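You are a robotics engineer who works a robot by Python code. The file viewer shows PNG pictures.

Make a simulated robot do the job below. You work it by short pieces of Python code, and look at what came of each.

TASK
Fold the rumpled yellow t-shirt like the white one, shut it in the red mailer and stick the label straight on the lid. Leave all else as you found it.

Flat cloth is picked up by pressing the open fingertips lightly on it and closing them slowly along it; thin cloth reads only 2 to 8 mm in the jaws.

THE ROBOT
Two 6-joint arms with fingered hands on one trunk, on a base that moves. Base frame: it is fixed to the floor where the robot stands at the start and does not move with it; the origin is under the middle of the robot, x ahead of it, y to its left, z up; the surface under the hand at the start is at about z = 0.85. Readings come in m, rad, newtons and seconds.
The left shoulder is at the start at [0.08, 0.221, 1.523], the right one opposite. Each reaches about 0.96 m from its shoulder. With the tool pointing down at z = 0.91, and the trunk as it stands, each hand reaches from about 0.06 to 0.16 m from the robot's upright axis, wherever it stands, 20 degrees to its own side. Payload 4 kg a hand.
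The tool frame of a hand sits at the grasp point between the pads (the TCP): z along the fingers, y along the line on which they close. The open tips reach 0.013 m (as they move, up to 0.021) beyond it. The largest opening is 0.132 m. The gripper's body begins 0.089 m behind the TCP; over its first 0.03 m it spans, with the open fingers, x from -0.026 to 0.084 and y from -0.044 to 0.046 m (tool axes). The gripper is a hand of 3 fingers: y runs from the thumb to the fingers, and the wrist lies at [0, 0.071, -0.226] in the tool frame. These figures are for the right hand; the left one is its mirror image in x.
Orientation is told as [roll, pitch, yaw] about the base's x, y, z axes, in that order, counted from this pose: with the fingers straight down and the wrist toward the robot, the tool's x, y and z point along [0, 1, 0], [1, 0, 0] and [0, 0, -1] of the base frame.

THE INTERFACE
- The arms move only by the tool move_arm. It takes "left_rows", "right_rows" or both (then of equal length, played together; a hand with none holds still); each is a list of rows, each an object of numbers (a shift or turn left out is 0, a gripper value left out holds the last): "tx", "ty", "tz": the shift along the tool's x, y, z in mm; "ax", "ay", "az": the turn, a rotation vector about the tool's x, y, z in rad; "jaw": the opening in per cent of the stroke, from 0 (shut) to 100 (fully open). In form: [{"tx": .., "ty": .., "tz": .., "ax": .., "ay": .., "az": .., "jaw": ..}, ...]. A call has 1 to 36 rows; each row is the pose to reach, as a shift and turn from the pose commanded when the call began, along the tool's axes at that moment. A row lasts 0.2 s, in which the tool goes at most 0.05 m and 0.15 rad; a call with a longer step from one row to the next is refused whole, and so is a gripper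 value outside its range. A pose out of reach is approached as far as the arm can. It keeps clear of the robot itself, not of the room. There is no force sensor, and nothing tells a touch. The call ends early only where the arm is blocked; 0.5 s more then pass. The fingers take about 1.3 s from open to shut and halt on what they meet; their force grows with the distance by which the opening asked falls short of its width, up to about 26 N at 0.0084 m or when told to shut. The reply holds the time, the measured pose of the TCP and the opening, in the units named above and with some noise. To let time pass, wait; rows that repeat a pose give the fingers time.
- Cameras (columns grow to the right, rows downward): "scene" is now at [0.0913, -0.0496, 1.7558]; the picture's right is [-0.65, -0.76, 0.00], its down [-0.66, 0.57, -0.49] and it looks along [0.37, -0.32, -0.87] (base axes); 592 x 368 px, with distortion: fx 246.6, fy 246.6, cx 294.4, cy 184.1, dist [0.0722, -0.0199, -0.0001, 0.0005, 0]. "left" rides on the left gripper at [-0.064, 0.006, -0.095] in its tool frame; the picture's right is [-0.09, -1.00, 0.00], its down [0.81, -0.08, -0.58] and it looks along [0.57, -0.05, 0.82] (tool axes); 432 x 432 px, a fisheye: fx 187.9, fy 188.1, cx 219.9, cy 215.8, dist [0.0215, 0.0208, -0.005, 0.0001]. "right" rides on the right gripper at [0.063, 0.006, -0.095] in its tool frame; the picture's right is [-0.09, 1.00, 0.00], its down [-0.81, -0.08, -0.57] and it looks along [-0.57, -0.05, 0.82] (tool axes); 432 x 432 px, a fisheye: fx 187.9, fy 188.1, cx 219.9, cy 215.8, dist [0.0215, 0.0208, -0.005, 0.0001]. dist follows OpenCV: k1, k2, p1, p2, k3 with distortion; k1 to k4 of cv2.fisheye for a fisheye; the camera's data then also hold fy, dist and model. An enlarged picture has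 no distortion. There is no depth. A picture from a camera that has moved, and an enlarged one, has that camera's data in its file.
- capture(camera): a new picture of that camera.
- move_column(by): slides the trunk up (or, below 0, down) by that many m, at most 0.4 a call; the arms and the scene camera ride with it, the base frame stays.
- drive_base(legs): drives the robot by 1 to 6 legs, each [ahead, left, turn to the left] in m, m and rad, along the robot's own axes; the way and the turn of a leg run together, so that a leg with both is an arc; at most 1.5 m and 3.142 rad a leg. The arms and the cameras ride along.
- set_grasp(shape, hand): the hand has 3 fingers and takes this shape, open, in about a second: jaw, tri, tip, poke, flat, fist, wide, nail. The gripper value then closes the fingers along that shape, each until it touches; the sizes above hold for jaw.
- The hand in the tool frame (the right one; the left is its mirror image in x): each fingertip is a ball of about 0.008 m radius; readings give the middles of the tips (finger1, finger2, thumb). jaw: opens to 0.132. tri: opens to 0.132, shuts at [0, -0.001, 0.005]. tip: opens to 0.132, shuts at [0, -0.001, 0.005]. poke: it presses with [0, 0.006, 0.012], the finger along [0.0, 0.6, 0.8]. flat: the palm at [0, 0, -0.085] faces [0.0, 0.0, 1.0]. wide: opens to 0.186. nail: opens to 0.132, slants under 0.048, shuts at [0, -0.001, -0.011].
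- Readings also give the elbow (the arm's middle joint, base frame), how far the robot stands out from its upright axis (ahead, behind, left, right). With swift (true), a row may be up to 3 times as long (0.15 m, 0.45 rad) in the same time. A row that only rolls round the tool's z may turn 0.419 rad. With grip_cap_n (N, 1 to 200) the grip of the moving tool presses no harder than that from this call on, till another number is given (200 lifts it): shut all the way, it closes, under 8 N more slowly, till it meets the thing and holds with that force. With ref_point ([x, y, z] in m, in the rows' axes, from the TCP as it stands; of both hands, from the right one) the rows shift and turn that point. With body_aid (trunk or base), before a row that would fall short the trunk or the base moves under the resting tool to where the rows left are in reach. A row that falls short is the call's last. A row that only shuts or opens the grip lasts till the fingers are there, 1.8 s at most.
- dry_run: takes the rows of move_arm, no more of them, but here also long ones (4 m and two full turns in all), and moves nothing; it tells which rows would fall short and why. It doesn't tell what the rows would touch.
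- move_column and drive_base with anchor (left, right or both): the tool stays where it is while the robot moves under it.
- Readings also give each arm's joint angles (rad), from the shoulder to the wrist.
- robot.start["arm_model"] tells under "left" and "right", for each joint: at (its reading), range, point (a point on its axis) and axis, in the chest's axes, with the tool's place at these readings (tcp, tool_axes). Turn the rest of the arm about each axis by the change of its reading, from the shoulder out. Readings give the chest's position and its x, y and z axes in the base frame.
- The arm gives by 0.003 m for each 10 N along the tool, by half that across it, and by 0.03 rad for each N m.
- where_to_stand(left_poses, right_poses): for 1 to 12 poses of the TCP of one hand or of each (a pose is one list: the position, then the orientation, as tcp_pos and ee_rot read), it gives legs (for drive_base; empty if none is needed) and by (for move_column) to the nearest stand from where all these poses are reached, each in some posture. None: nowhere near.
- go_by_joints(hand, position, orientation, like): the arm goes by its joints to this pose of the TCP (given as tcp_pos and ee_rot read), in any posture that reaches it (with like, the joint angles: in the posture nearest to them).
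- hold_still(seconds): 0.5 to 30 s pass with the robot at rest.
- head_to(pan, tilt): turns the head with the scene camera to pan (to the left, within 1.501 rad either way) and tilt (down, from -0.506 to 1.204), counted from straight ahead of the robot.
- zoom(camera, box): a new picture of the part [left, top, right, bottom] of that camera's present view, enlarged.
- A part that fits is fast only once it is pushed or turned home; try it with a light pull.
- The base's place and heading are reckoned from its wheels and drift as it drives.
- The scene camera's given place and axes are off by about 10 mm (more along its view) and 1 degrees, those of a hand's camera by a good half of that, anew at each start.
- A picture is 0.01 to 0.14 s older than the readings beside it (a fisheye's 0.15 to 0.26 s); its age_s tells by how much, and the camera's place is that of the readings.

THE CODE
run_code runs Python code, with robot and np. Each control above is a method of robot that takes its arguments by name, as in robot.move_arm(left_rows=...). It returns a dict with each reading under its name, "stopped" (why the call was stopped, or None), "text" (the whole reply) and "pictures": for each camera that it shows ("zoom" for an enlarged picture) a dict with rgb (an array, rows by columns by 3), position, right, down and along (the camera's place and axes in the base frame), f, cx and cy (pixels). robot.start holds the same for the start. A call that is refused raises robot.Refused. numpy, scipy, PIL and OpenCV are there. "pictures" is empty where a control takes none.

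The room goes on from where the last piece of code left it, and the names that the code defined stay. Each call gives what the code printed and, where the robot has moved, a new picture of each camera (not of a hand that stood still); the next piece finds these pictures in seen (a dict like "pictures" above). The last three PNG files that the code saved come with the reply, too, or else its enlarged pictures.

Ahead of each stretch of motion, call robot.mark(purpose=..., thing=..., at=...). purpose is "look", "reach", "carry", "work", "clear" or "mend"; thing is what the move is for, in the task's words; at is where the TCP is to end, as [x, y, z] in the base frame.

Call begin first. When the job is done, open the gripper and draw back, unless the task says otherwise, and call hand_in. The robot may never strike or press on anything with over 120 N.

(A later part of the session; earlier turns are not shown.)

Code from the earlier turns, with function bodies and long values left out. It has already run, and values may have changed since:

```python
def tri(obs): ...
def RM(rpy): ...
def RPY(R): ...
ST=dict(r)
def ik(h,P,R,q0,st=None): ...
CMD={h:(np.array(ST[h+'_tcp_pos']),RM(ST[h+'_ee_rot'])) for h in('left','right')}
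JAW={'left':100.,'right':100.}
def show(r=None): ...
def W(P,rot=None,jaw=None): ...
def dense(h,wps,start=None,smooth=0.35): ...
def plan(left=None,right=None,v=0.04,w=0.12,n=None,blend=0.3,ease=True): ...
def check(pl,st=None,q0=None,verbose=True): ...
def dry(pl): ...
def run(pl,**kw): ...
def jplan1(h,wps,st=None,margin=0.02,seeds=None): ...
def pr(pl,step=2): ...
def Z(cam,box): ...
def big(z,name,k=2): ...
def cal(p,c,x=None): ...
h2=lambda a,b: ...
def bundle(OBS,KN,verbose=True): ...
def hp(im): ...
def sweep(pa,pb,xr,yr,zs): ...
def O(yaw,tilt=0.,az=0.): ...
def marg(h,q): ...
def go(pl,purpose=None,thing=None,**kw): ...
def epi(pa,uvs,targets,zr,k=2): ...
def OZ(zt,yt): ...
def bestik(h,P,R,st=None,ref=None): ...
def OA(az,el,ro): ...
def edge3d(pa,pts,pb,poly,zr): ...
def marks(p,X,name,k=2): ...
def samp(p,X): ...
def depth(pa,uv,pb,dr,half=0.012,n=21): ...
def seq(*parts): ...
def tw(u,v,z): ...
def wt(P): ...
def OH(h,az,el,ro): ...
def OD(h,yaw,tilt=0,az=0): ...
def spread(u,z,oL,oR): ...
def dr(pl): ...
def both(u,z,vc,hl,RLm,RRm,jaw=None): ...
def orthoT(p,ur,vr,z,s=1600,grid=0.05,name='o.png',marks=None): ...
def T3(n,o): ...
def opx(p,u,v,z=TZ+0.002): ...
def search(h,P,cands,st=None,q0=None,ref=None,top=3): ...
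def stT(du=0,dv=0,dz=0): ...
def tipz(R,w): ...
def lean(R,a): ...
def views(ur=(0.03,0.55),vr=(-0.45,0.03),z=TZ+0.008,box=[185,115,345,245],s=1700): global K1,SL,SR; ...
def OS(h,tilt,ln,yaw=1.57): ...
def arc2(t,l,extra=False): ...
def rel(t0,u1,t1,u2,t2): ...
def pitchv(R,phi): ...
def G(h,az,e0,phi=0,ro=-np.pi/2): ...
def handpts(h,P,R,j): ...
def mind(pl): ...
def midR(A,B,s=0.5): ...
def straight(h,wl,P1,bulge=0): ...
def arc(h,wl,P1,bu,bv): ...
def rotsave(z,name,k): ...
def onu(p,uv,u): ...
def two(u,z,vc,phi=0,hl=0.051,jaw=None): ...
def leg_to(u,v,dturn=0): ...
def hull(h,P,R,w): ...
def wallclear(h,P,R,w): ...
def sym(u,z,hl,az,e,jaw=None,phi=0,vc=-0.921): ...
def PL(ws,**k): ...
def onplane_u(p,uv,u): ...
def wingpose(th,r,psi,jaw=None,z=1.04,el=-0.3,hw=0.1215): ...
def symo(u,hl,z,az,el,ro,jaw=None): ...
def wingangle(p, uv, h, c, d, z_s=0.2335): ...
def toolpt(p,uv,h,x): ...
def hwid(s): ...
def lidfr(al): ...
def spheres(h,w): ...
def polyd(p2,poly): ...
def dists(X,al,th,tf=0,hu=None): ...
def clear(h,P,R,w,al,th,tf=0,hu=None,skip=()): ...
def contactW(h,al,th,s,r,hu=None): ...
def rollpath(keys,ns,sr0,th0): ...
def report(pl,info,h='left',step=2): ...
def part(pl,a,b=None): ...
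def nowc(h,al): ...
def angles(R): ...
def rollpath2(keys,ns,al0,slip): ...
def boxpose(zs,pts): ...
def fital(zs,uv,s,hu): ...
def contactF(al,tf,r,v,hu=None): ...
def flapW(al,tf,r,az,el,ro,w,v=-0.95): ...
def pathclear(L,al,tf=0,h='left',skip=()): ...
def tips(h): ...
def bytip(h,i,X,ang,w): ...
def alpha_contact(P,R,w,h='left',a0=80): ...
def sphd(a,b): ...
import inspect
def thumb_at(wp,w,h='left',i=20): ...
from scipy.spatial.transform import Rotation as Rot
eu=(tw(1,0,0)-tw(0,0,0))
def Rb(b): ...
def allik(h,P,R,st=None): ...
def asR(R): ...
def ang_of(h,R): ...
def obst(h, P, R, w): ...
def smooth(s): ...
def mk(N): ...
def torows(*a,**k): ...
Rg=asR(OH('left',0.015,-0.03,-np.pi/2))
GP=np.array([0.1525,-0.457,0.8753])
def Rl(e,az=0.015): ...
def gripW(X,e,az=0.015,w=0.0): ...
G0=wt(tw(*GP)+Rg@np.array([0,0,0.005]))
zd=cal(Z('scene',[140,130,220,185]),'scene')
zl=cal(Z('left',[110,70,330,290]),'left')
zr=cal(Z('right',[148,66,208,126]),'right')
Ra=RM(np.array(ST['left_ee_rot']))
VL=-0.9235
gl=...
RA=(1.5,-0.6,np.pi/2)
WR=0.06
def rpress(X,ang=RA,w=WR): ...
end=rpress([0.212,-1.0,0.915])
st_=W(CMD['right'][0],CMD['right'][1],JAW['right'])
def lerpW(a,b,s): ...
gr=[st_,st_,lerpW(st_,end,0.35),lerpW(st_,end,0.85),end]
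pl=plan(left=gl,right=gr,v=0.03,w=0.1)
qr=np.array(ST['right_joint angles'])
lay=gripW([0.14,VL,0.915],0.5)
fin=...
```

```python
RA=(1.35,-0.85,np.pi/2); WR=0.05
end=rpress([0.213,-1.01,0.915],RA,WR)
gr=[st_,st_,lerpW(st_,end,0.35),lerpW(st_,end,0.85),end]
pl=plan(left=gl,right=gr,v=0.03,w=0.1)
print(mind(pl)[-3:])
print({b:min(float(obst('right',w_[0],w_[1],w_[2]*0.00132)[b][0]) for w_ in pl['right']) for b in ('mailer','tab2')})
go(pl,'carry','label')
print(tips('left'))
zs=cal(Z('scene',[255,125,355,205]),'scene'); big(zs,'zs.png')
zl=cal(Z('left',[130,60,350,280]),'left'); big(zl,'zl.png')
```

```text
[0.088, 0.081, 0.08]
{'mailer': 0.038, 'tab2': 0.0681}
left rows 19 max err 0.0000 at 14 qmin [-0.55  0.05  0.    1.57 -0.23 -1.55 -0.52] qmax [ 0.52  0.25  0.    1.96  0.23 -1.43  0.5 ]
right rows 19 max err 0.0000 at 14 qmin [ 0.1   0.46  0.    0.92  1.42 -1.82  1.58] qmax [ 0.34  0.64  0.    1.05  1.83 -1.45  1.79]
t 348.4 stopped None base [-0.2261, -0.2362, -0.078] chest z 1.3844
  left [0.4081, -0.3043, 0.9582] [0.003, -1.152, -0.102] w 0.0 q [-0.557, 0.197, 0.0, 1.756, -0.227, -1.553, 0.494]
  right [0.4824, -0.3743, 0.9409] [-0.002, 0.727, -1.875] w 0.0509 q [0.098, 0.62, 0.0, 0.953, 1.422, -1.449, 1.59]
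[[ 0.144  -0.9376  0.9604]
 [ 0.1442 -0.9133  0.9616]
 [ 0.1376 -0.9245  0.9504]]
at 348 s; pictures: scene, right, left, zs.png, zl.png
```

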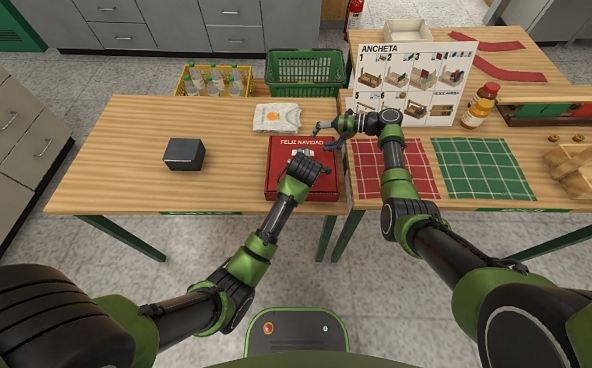

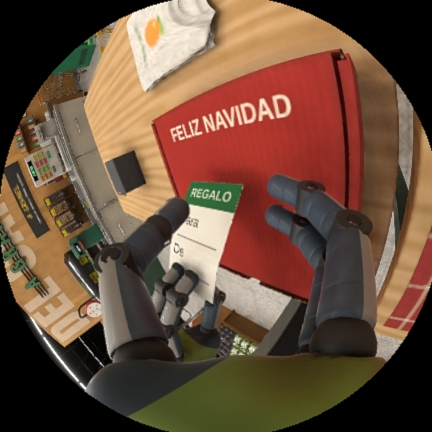

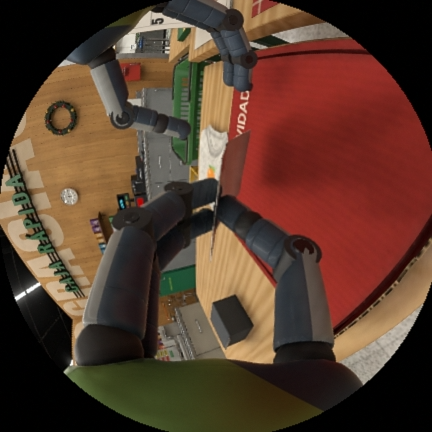

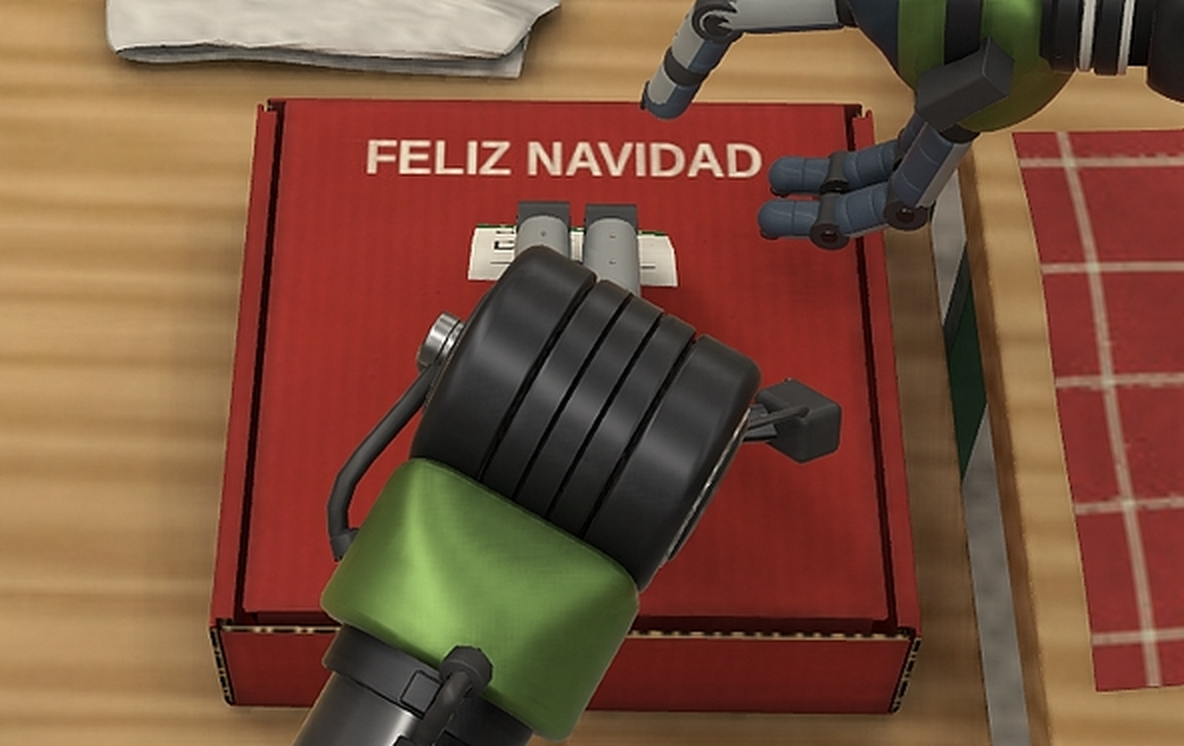

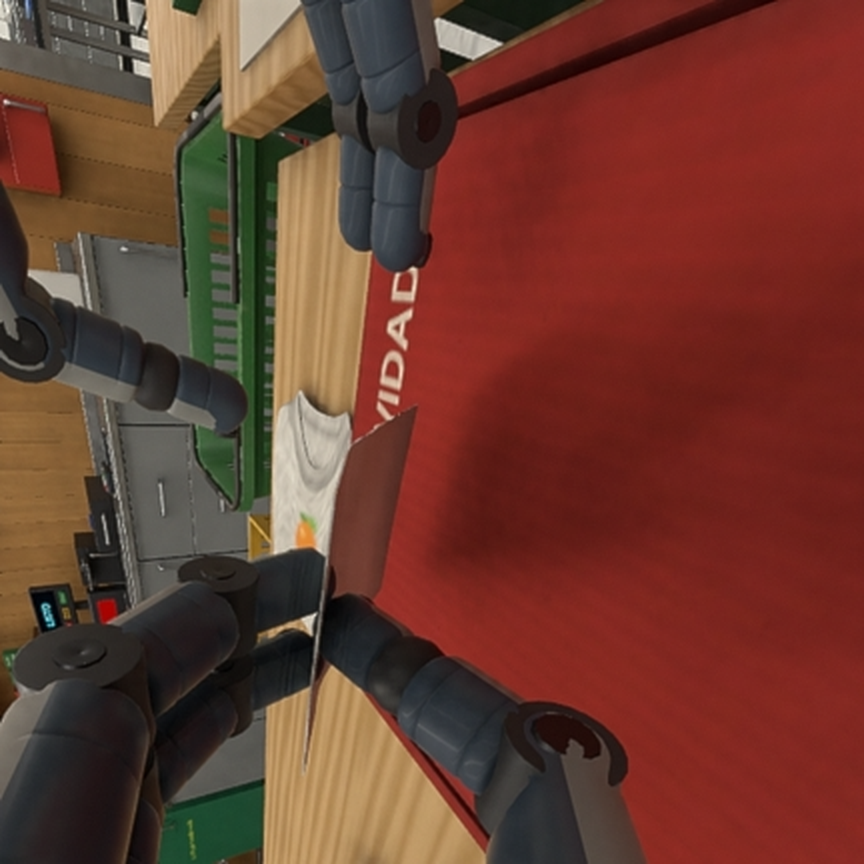

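```python
zr=cal(Z('right',[150,165,290,305]),'right'); big(zr,'zr.png')
zr2=cal(Z('right',[130,20,380,270]),'right'); big(zr2,'zr2.png')
zs2=cal(Z('scene',[285,140,325,166]),'scene'); big(zs2,'zs2.png')
```

```text
at 348 s; pictures: zr.png, zr2.png, zs2.png
```

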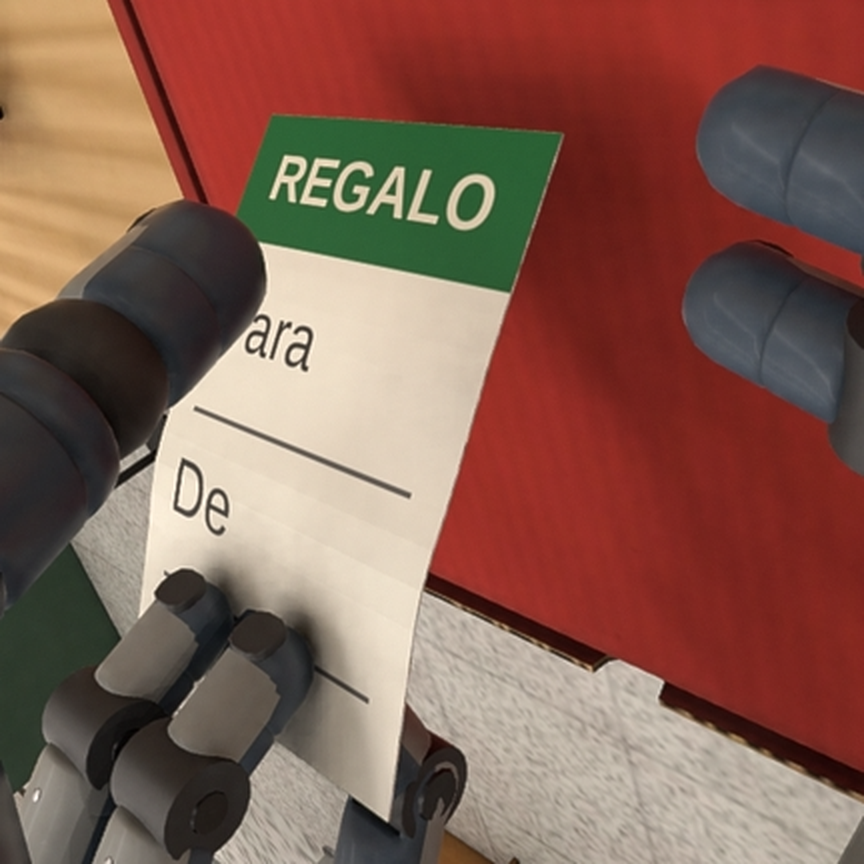

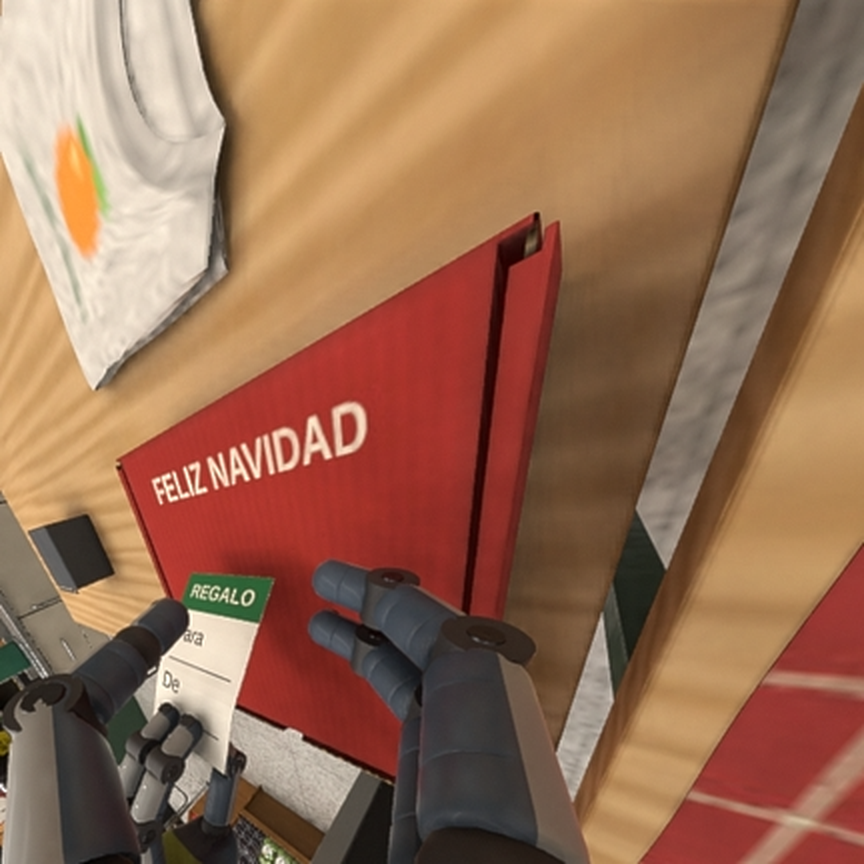

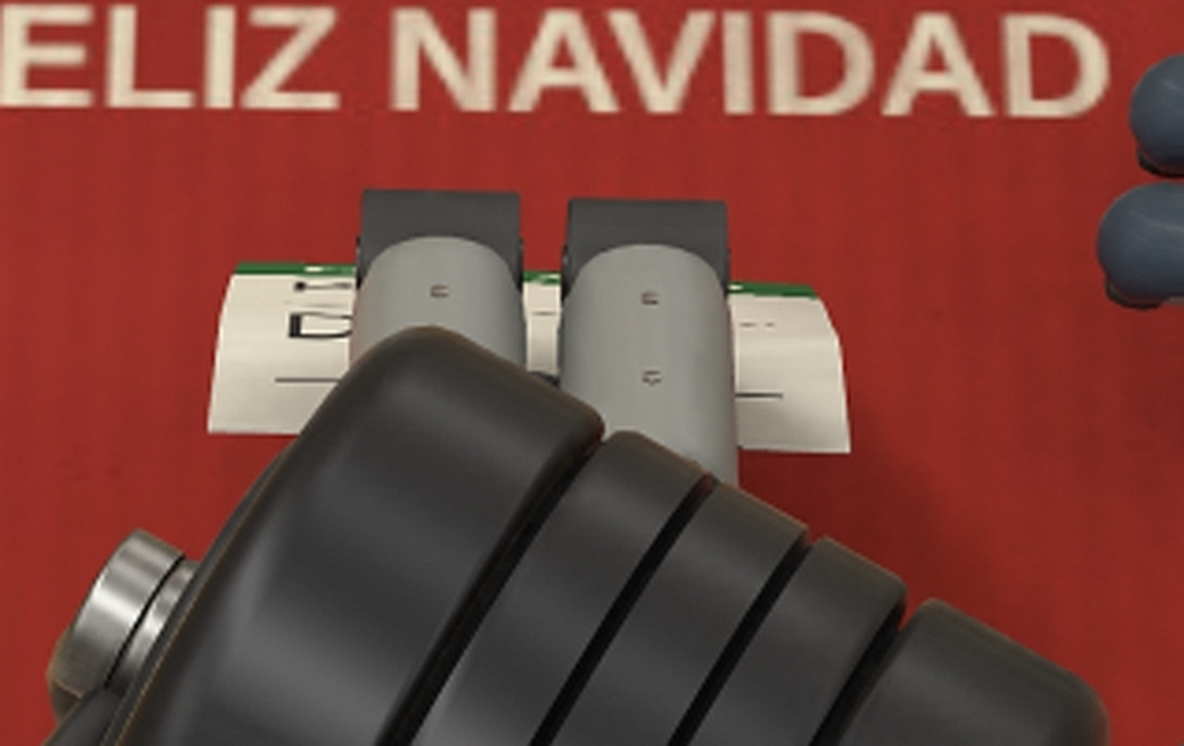

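```python
def tr(obs):
    X,e=tri(obs); return wt(X),np.round(e,4)
h=lambda x,y:(x/2,y/2)
TR,e1=tr([(zs2,h(813,285)),(zr,h(564,133)),(zl,h(417,406))])
TL,e2=tr([(zs2,h(238,262)),(zr,h(272,114))])
BR,e3=tr([(zs2,h(850,452)),(zr,h(390,824))])
BL,e4=tr([(zs2,h(208,432)),(zl,h(305,771))])
TR2,e5=tr([(zs2,h(813,285)),(zr,h(564,133))])
for n_,X,e in (('TR',TR,e1),('TR2',TR2,e5),('TL',TL,e2),('BR',BR,e3),('BL',BL,e4)): print(n_,np.round(X,4),e)
d=TL-TR2; print('far edge len',np.linalg.norm(d),'yaw',np.degrees(np.arctan2(-d[0],d[1])),'roll',np.degrees(np.arctan2(d[2],d[1])))
d=BL-BR; print('near edge len',np.linalg.norm(d),'yaw',np.degrees(np.arctan2(-d[0],d[1])),'roll',np.degrees(np.arctan2(d[2],d[1])))
d=(TL+TR2-BL-BR)/2; print('axis',np.round(d,4),np.degrees(np.arctan2(d[1],d[0])))
# lid as seen by both cameras
print('lid TR',tr([(zs,h(845,105)),(zr2,h(499,241))]),'back corner R',tr([(zs,h(861,106)),(zr2,h(538,212))]),'back corner L',tr([(zs,h(269,99)),(zr2,h(117,460))]))
print('print F',tr([(zs,h(367,174)),(zr2,h(160,505))]))
Ra=RM(np.array(ST['left_ee_rot'])); print(np.round(wt(tw(0,0,0)+Ra[:,0]),4),np.round(wt(tw(0,0,0)+Ra[:,2]),4))
```

```text
TR [ 0.2148 -0.9649  0.8895] [0.0011 0.0004 0.0013]
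TR2 [ 0.2149 -0.9656  0.8893] [0.0004 0.0004]
TL [ 0.2182 -0.8889  0.8903] [0.0003 0.0003]
BR [ 0.1286 -0.9633  0.9627] [0.0005 0.0005]
BL [ 0.1303 -0.8875  0.9634] [0.0005 0.0005]
far edge len 0.0767622435582394 yaw -2.466926722565832 roll 0.7091507421040516
near edge len 0.07585458354650941 yaw -1.3203251574154293 roll 0.5043775942261062
axis [ 0.0871 -0.0018 -0.0733] -1.2140860803049742
lid TR (array([ 0.3071, -1.0496,  0.864 ]), array([0., 0.])) back corner R (array([ 0.3089, -1.057 ,  0.8614]), array([0., 0.])) back corner L (array([ 0.3123, -0.795 ,  0.8631]), array([0.0002, 0.0002]))
print F (array([ 0.2676, -0.84  ,  0.8649]), array([0.0003, 0.0003]))
[0.0193 0.9998 0.0012] [ 0.9134 -0.0171 -0.4067]
at 348 s; pictures: none, as the robot has not moved
```

```python
LZ=0.8665; AZ2=-0.008; VG=-0.9225
def gripW2(X,e,az=AZ2,w=0.0,dro=0.006):
    R=asR(OH('left',az,-e,-np.pi/2)); R=Rot.from_rotvec(-eu*dro).as_matrix()@R
    return W(tw(*X)-R@np.array([0,0,0.005]),R,w/0.00132)
t_=gripW2([0.14,VG,0.9],0.42); print(np.round(wt(tw(0,0,0)+t_[1][:,0]),4))
gl=[gripW2([0.153,VG,LZ+0.076],0.42),gripW2([0.157,VG,LZ+0.065],0.42),gripW2([0.149,VG,LZ+0.054],0.42),gripW2([0.1435,VG,LZ+0.044],0.42),gripW2([0.141,VG,LZ+0.035],0.43)]
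pl=plan(left=gl,v=0.007,w=0.05)
print(len(pl['left']),obst('left',gl[-1][0],gl[-1][1],0.0)['mailer'],mind({'left':[gl[-1]],'right':[W(*CMD['right'],JAW['right'])]}))
go(pl,'carry','label')
print(tips('left'))
zs2=cal(Z('scene',[275,135,335,175]),'scene'); big(zs2,'zs2.png')
zr=cal(Z('right',[140,130,310,300]),'right'); big(zr,'zr.png')
zl=cal(Z('left',[130,60,350,280]),'left'); big(zl,'zl.png')
```

```text
[-0.008  1.    -0.006]
11 (np.float64(0.006), 'th') [0.09]
left rows 11 max err 0.0000 at 7 qmin [-0.56  0.18  0.    1.62 -0.23 -1.54  0.5 ] qmax [-0.54  0.22  0.    1.73 -0.23 -1.42  0.56]
t 351.1 stopped None base [-0.2261, -0.2362, -0.078] chest z 1.3844
  left [0.4055, -0.3038, 0.9024] [-0.011, -1.138, -0.063] w 0.0 q [-0.562, 0.175, 0.0, 1.63, -0.232, -1.426, 0.56]
  right [0.4826, -0.3744, 0.9409] [-0.002, 0.727, -1.875] w 0.0509 q [0.098, 0.62, 0.0, 0.953, 1.422, -1.449, 1.59]
[[ 0.1418 -0.9371  0.9046]
 [ 0.1413 -0.9128  0.9056]
 [ 0.1349 -0.9242  0.8946]]
at 351 s; pictures: scene, left, zs2.png, zr.png, zl.png
```

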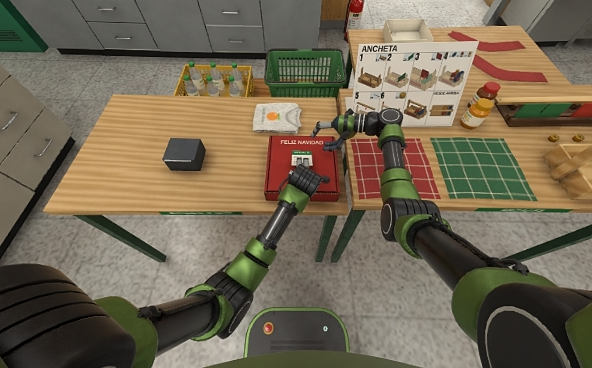

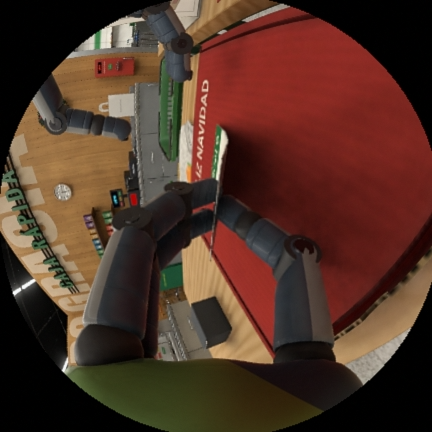

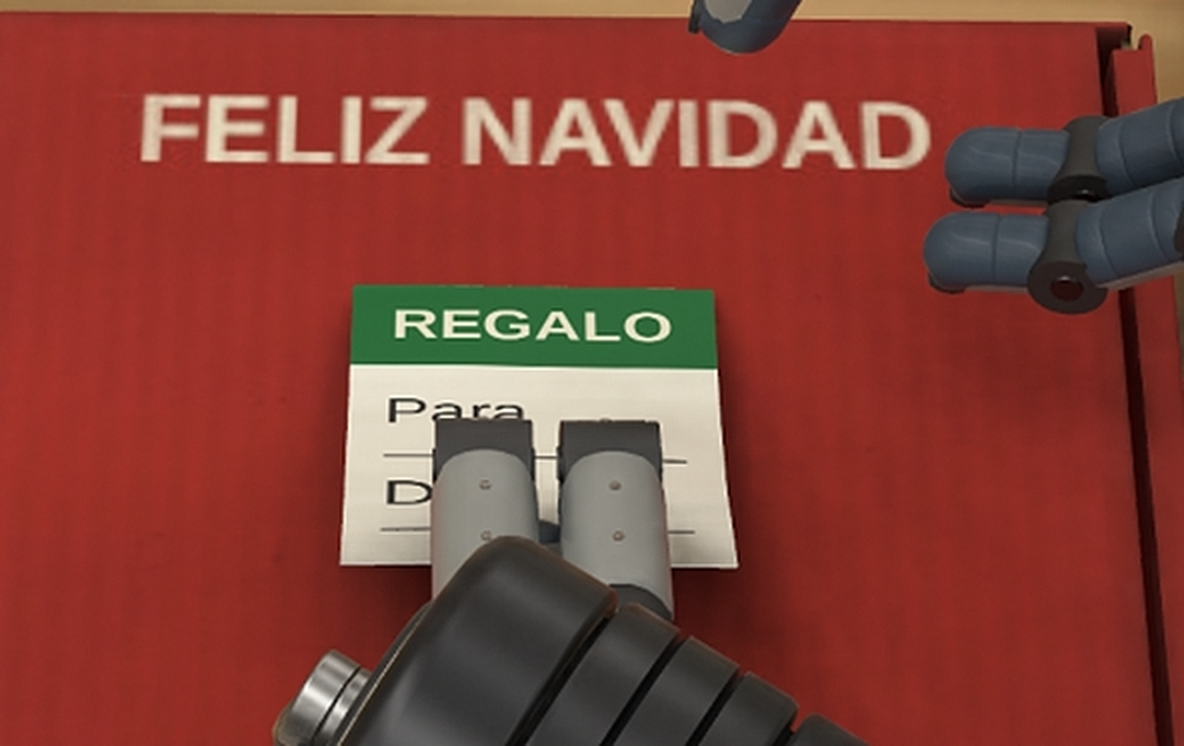

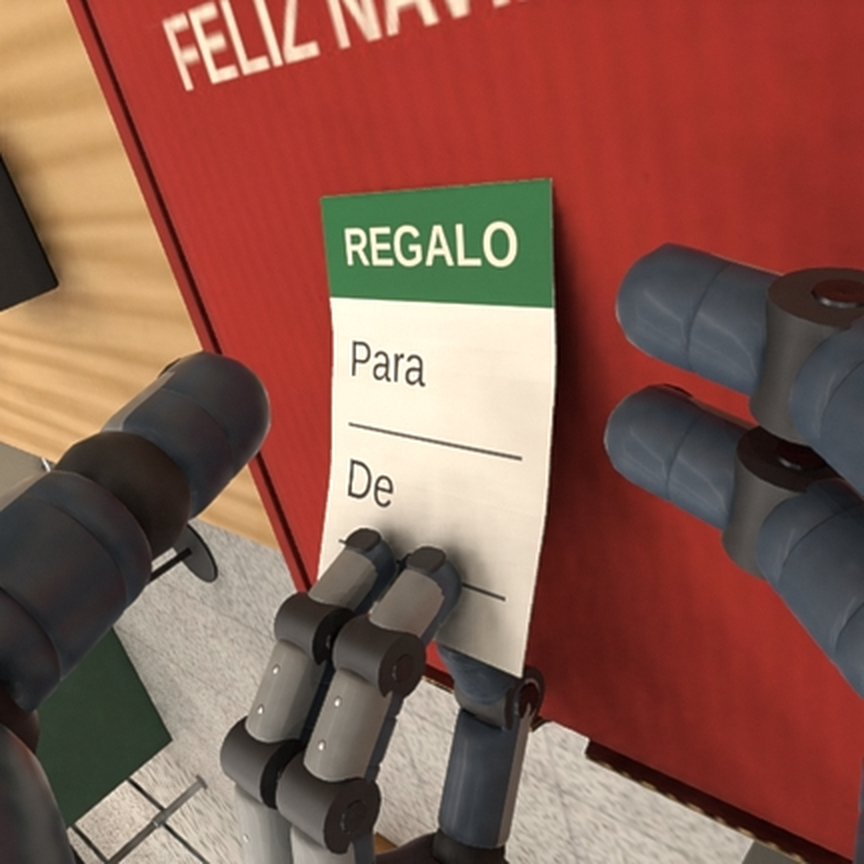

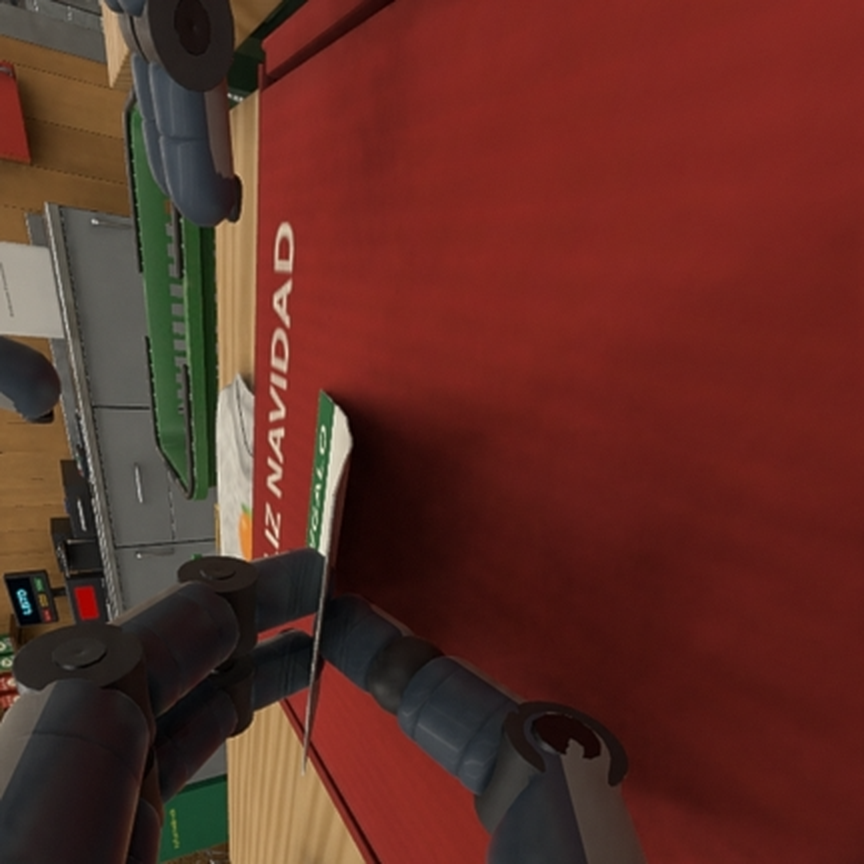

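```python
TR,e1=tr([(zs2,h(714,290)),(zr,h(552,179)),(zl,h(322,389))]); TL,e2=tr([(zs2,h(354,285)),(zr,h(321,197))])
gR,e3=tr([(zs2,h(718,369)),(zr,h(555,308))])
print(TR,e1,TL,e2,gR,e3)
UF=(TR[0]+TL[0])/2; VC=(TR[1]+TL[1])/2; print(UF,VC,tips('right'))
PX=np.array([UF-0.0195,VC+0.002,0.0])
gr=[rpress([PX[0],-0.965,0.902],RA,WR),rpress([PX[0],PX[1]-0.004,0.890],RA,WR),rpress([PX[0],PX[1],0.880],RA,WR)]
p1=plan(right=gr,v=0.016)
p1['right']+= [rpress([PX[0],PX[1],z],RA,WR) for z in (0.876,0.8735,0.872)]
print(len(p1['right']),mind({'left':[gl[-1]],'right':[p1['right'][-1]]}))
go(p1,'work','label')
print(tips('right'))
zs2=cal(Z('scene',[275,135,335,175]),'scene'); big(zs2,'zs2.png')
zl=cal(Z('left',[130,60,350,280]),'left'); big(zl,'zl.png')
```

```text
[ 0.2317 -0.9623  0.865 ] [0.0005 0.0004 0.0009] [ 0.2332 -0.8865  0.865 ] [0.0001 0.0001] [ 0.2053 -0.9624  0.8715] [0.0002 0.0002]
0.23245674955507467 -0.9243847709870385 [[ 0.2242 -1.013   0.9142]
 [ 0.2006 -1.0072  0.9152]
 [ 0.2228 -0.962   0.9606]]
12 [0.053]
right rows 12 max err 0.0000 at 9 qmin [-0.05  0.63  0.    0.75  1.42 -1.44  1.45] qmax [ 0.09  0.66  0.    0.92  1.46 -1.28  1.58]
t 354.2 stopped None base [-0.2261, -0.2362, -0.078] chest z 1.3844
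  left [0.406, -0.3037, 0.9023] [-0.012, -1.138, -0.063] w 0.0 q [-0.56, 0.176, 0.0, 1.628, -0.23, -1.424, 0.56]
  right [0.4897, -0.2891, 0.8981] [-0.001, 0.726, -1.876] w 0.0496 q [-0.049, 0.644, 0.0, 0.787, 1.457, -1.283, 1.466]
[[ 0.2253 -0.9255  0.874 ]
 [ 0.2012 -0.9214  0.8729]
 [ 0.2231 -0.8764  0.9178]]
at 354 s; pictures: scene, right, zs2.png, zl.png
```

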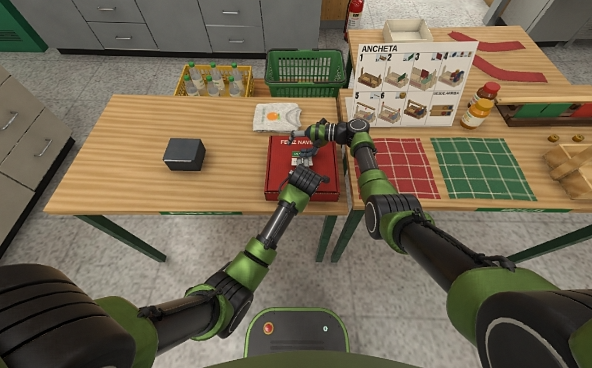

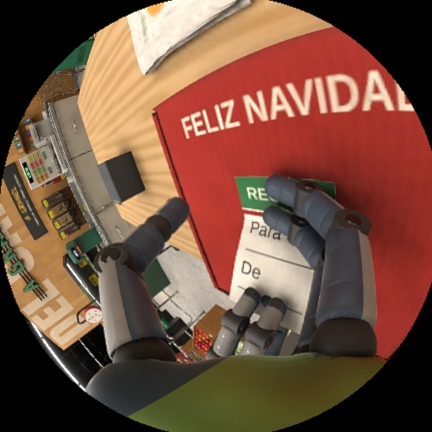

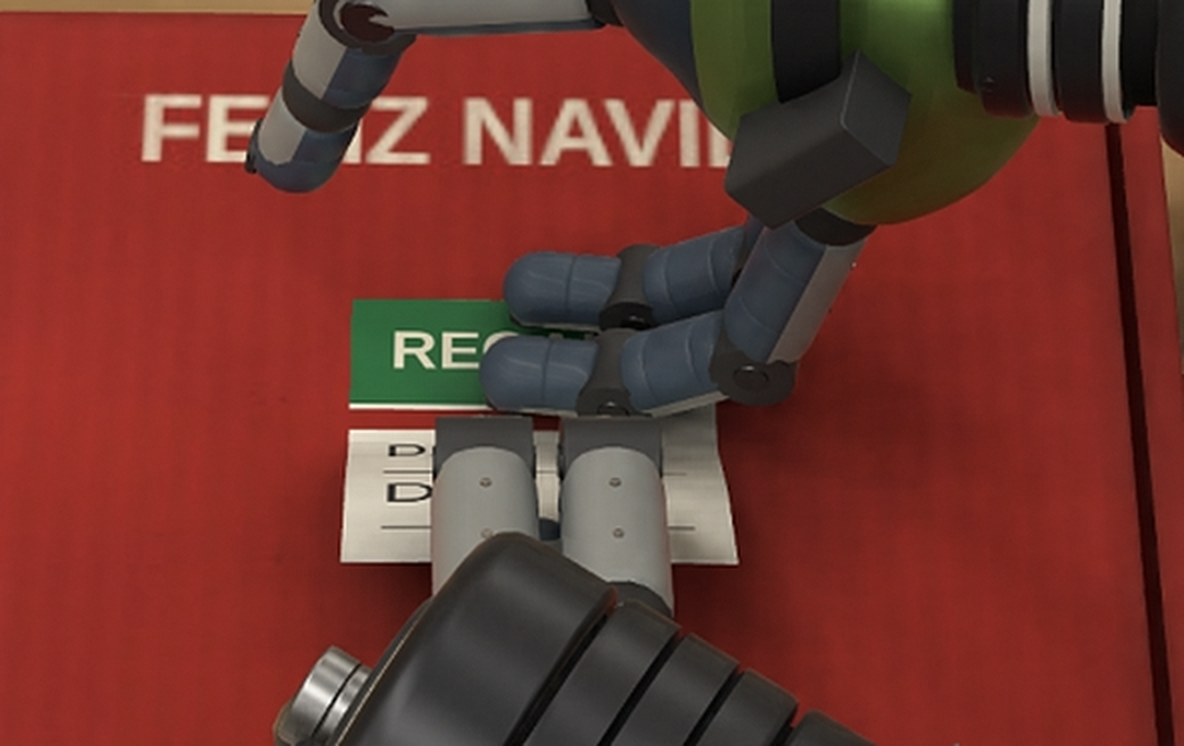

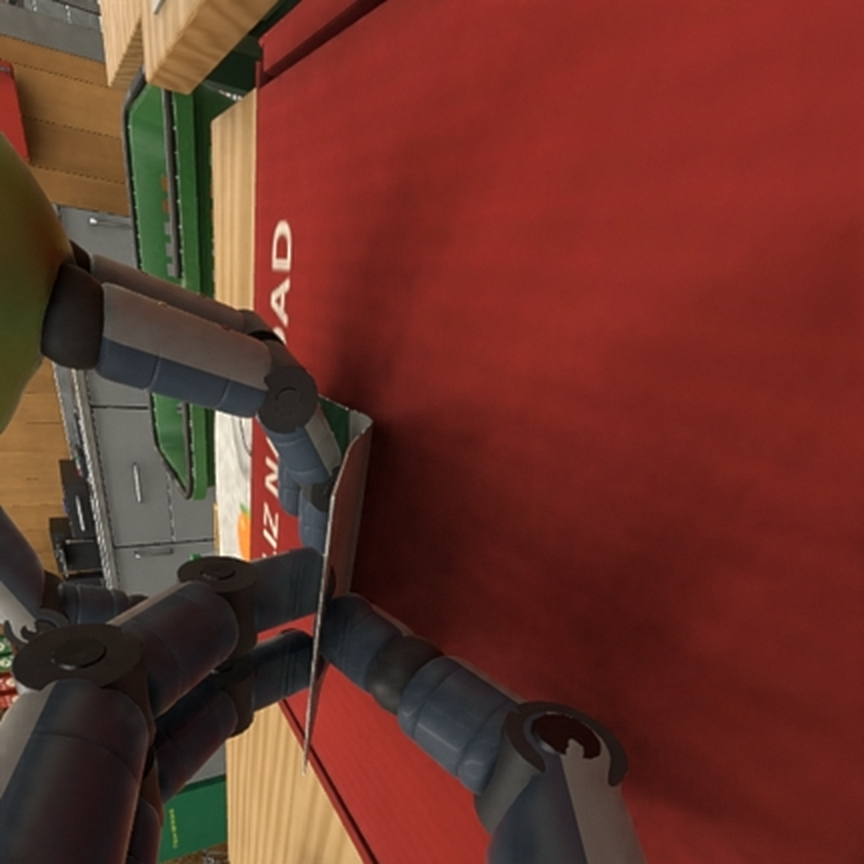

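```python
zr=cal(Z('right',[215,160,355,300]),'right'); big(zr,'zr.png')
zl=cal(Z('left',[190,110,270,190]),'left'); big(zl,'zl.png')
zs3=cal(Z('scene',[287,146,317,168]),'scene'); big(zs3,'zs3.png')
```

```text
at 354 s; pictures: zr.png, zl.png, zs3.png
```

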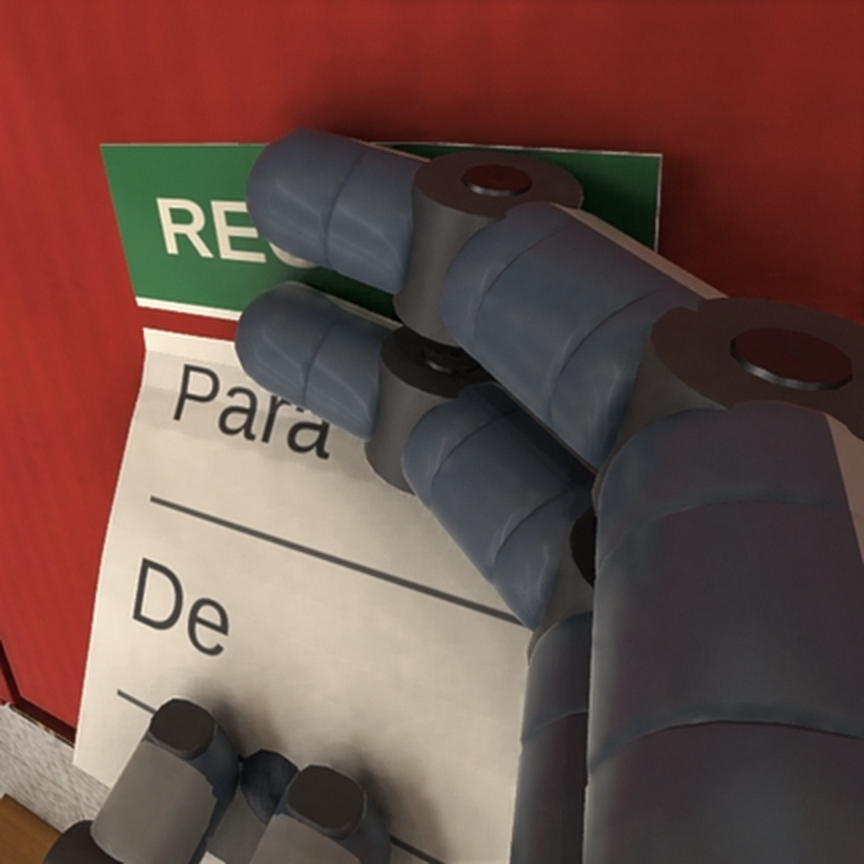

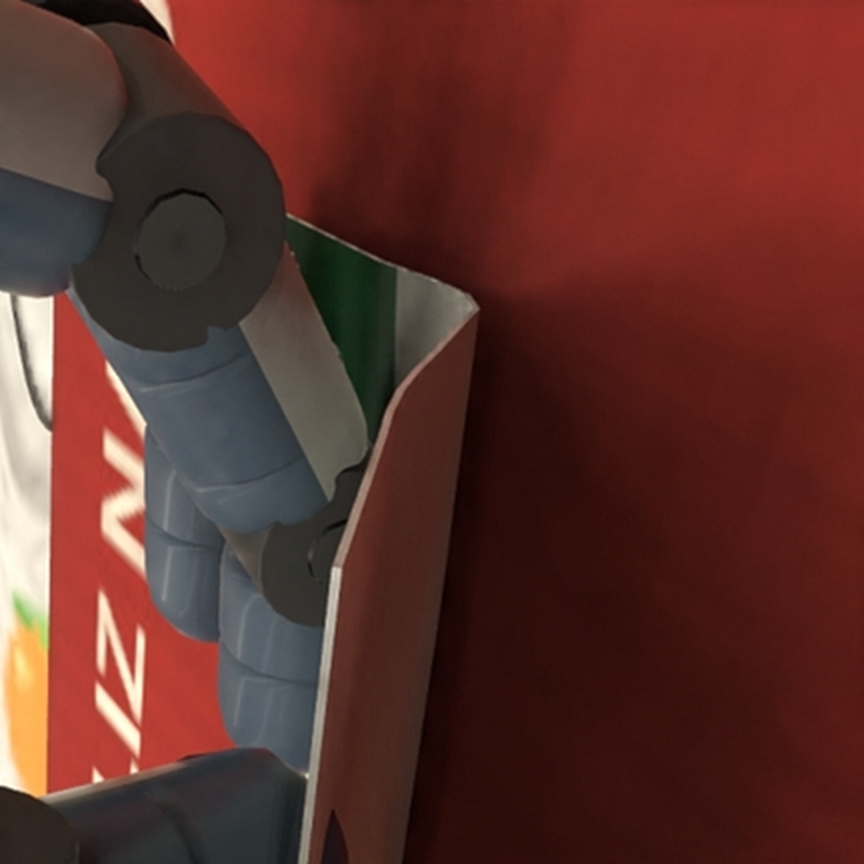

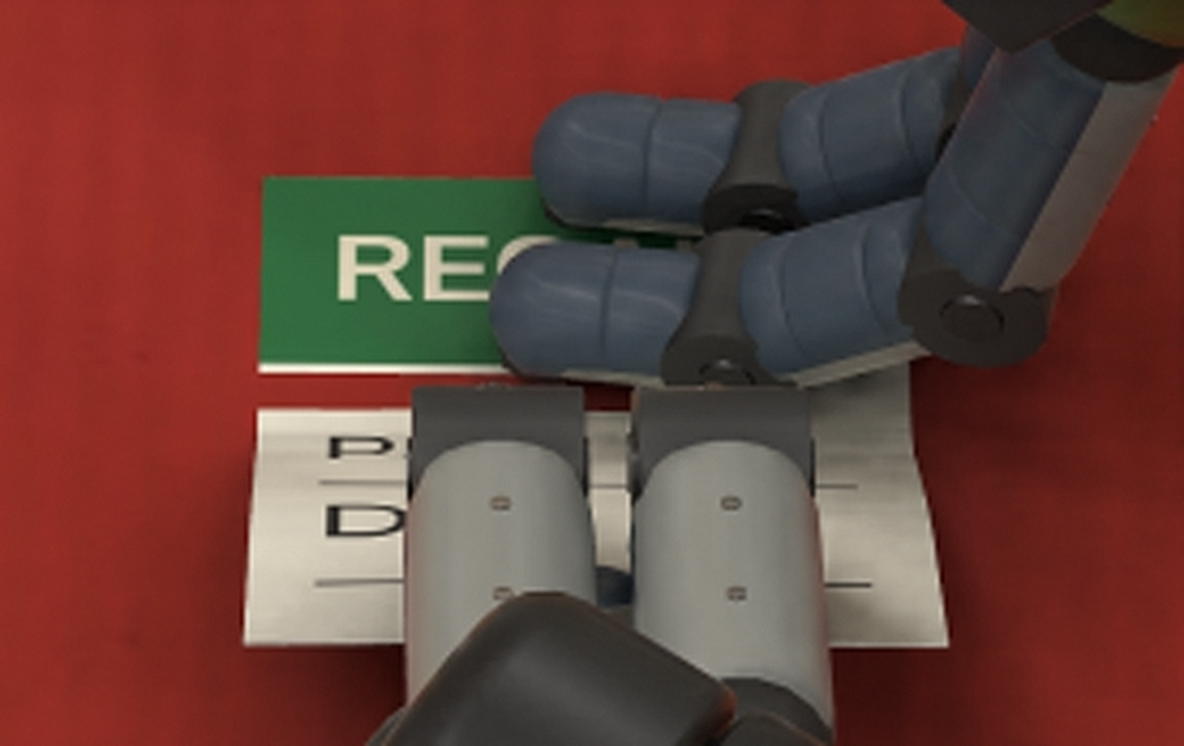

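```python
p1={'right':[rpress([PX[0],PX[1],z],RA,WR) for z in (0.876,0.882,0.886)]}
go(p1,'work','label')
print(tips('right'))
zr=cal(Z('right',[205,150,345,290]),'right'); big(zr,'zr.png')
zl=cal(Z('left',[190,110,270,190]),'left'); big(zl,'zl.png')
zs3=cal(Z('scene',[287,146,317,168]),'scene'); big(zs3,'zs3.png')
```

```text
right rows 3 max err 0.0000 at 0 qmin [-0.05  0.65  0.    0.77  1.44 -1.29  1.46] qmax [-0.05  0.66  0.    0.82  1.46 -1.28  1.5 ]
t 355.3 stopped None base [-0.2261, -0.2361, -0.078] chest z 1.3844
  left [0.4058, -0.3037, 0.9025] [-0.012, -1.138, -0.063] w 0.0 q [-0.56, 0.175, 0.0, 1.63, -0.232, -1.426, 0.56]
  right [0.4909, -0.2876, 0.9102] [-0.003, 0.725, -1.875] w 0.0509 q [-0.051, 0.635, 0.0, 0.841, 1.445, -1.288, 1.513]
[[ 0.2246 -0.9262  0.8844]
 [ 0.2028 -0.9203  0.8844]
 [ 0.2242 -0.8748  0.9298]]
at 355 s; pictures: scene, right, zr.png, zl.png, zs3.png
```

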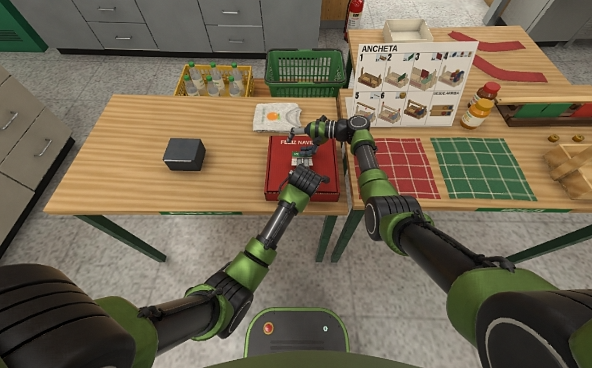

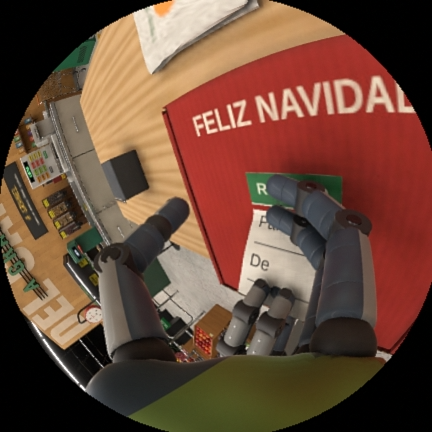

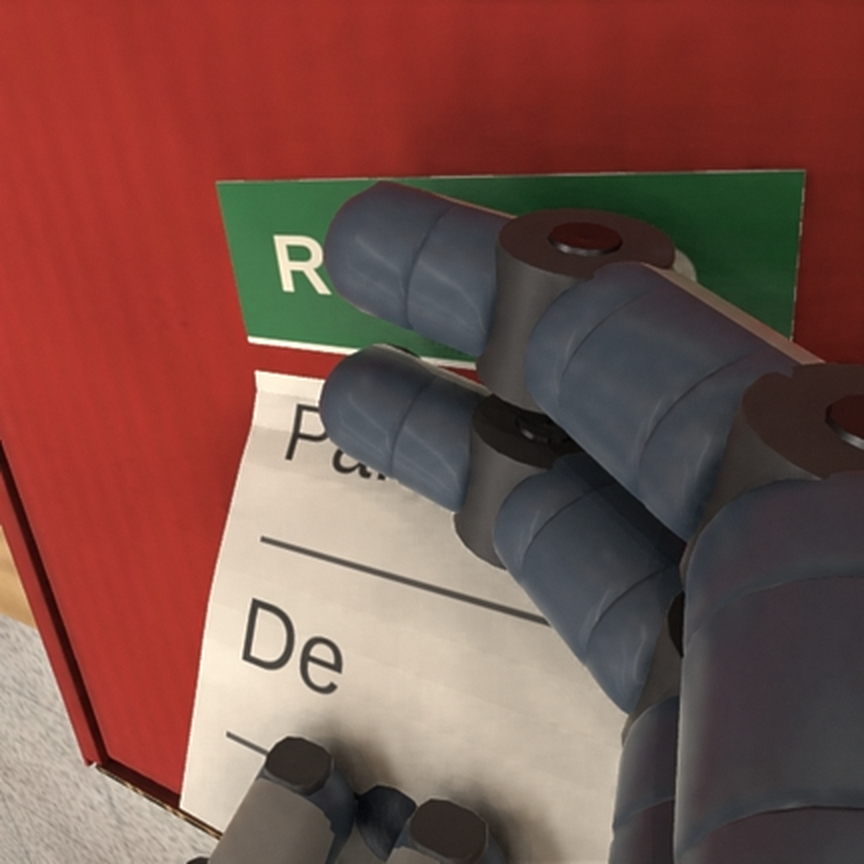

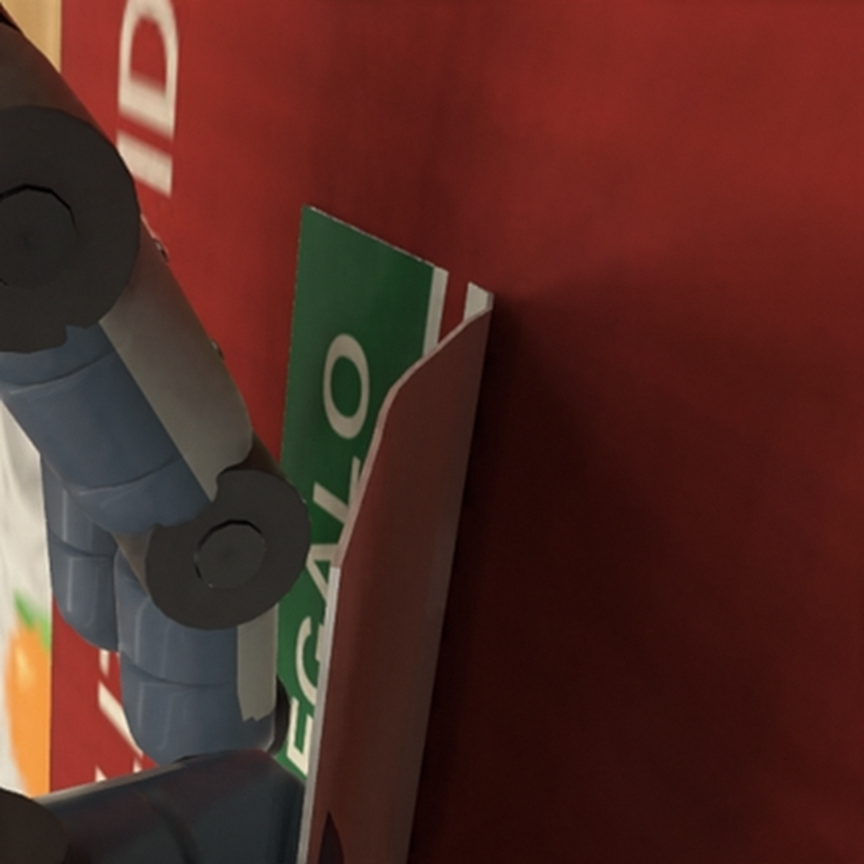

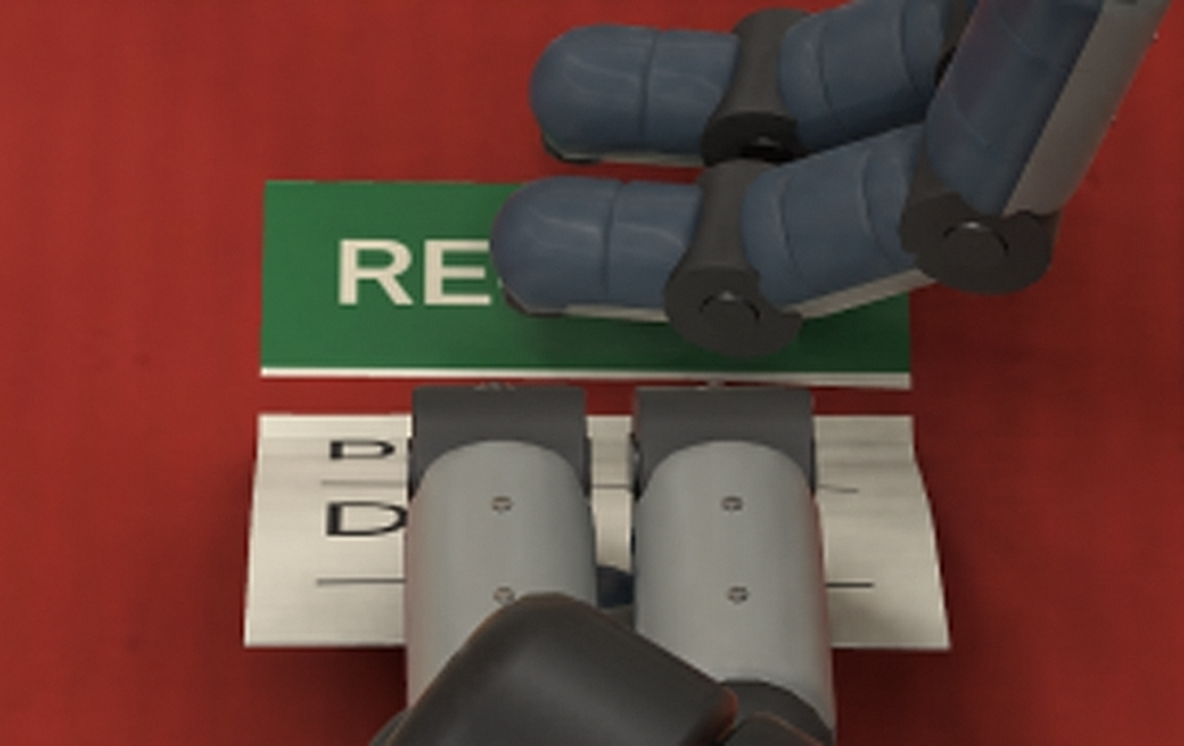

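```python
def thumbW(X,e,w=0.016):
    R=gripW2([0,0,0],e)[1]; return bytip('left',20,np.array(X),R,w)
ws=[gripW2([0.140,VG,LZ+0.038],0.45,w=0.012)]
g2=[gripW2([0.122,VG,LZ+0.043],0.53,w=0.016),gripW2([0.095,VG,LZ+0.04],0.63,w=0.016),thumbW([0.066,VG,LZ+0.018],0.7),thumbW([0.062,VG,LZ+0.011],0.7)]
# chain: the opening row, then the flowing withdrawal
sv=(CMD['left'],JAW['left']); CMD['left']=(ws[0][0],ws[0][1]); JAW['left']=ws[0][2]
p2=plan(left=g2,v=0.012,w=0.07); CMD['left'],JAW['left']=sv
pl={'left':[gripW2([0.1405,VG,LZ+0.0365],0.44,w=0.006)]+ws+p2['left']+[thumbW([0.062,VG,LZ+0.007],0.7)]}
print(len(pl['left']),[float(obst('left',w_[0],w_[1],w_[2]*0.00132)['mailer'][0]) for w_ in pl['left']])
fin=rpress([0.131,PX[1],0.874],RA,WR); print(mind({'left':[pl['left'][-1]],'right':[fin]}),ik('right',fin[0],fin[1],np.array(ST['right_joint angles'])))
check(pl); print(dr(pl))
```

```text
12 [0.0067, 0.0074, 0.0087, 0.0124, 0.0162, 0.017, 0.0165, 0.013, 0.0079, 0.0026, 0.0005, -0.0035]
[0.033] (array([-0.0591,  0.3584,  0.    ,  1.2517,  1.4026, -1.3002,  1.6546]), 1.4658518070916825e-14)
left rows 12 max err 0.0000 at 0 qmin [-0.58  0.15  0.    1.62 -0.22 -1.75  0.54] qmax [-0.55  0.19  0.    1.75 -0.09 -1.43  0.57]
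every row is in reach
left
at 355 s; pictures: scene
```

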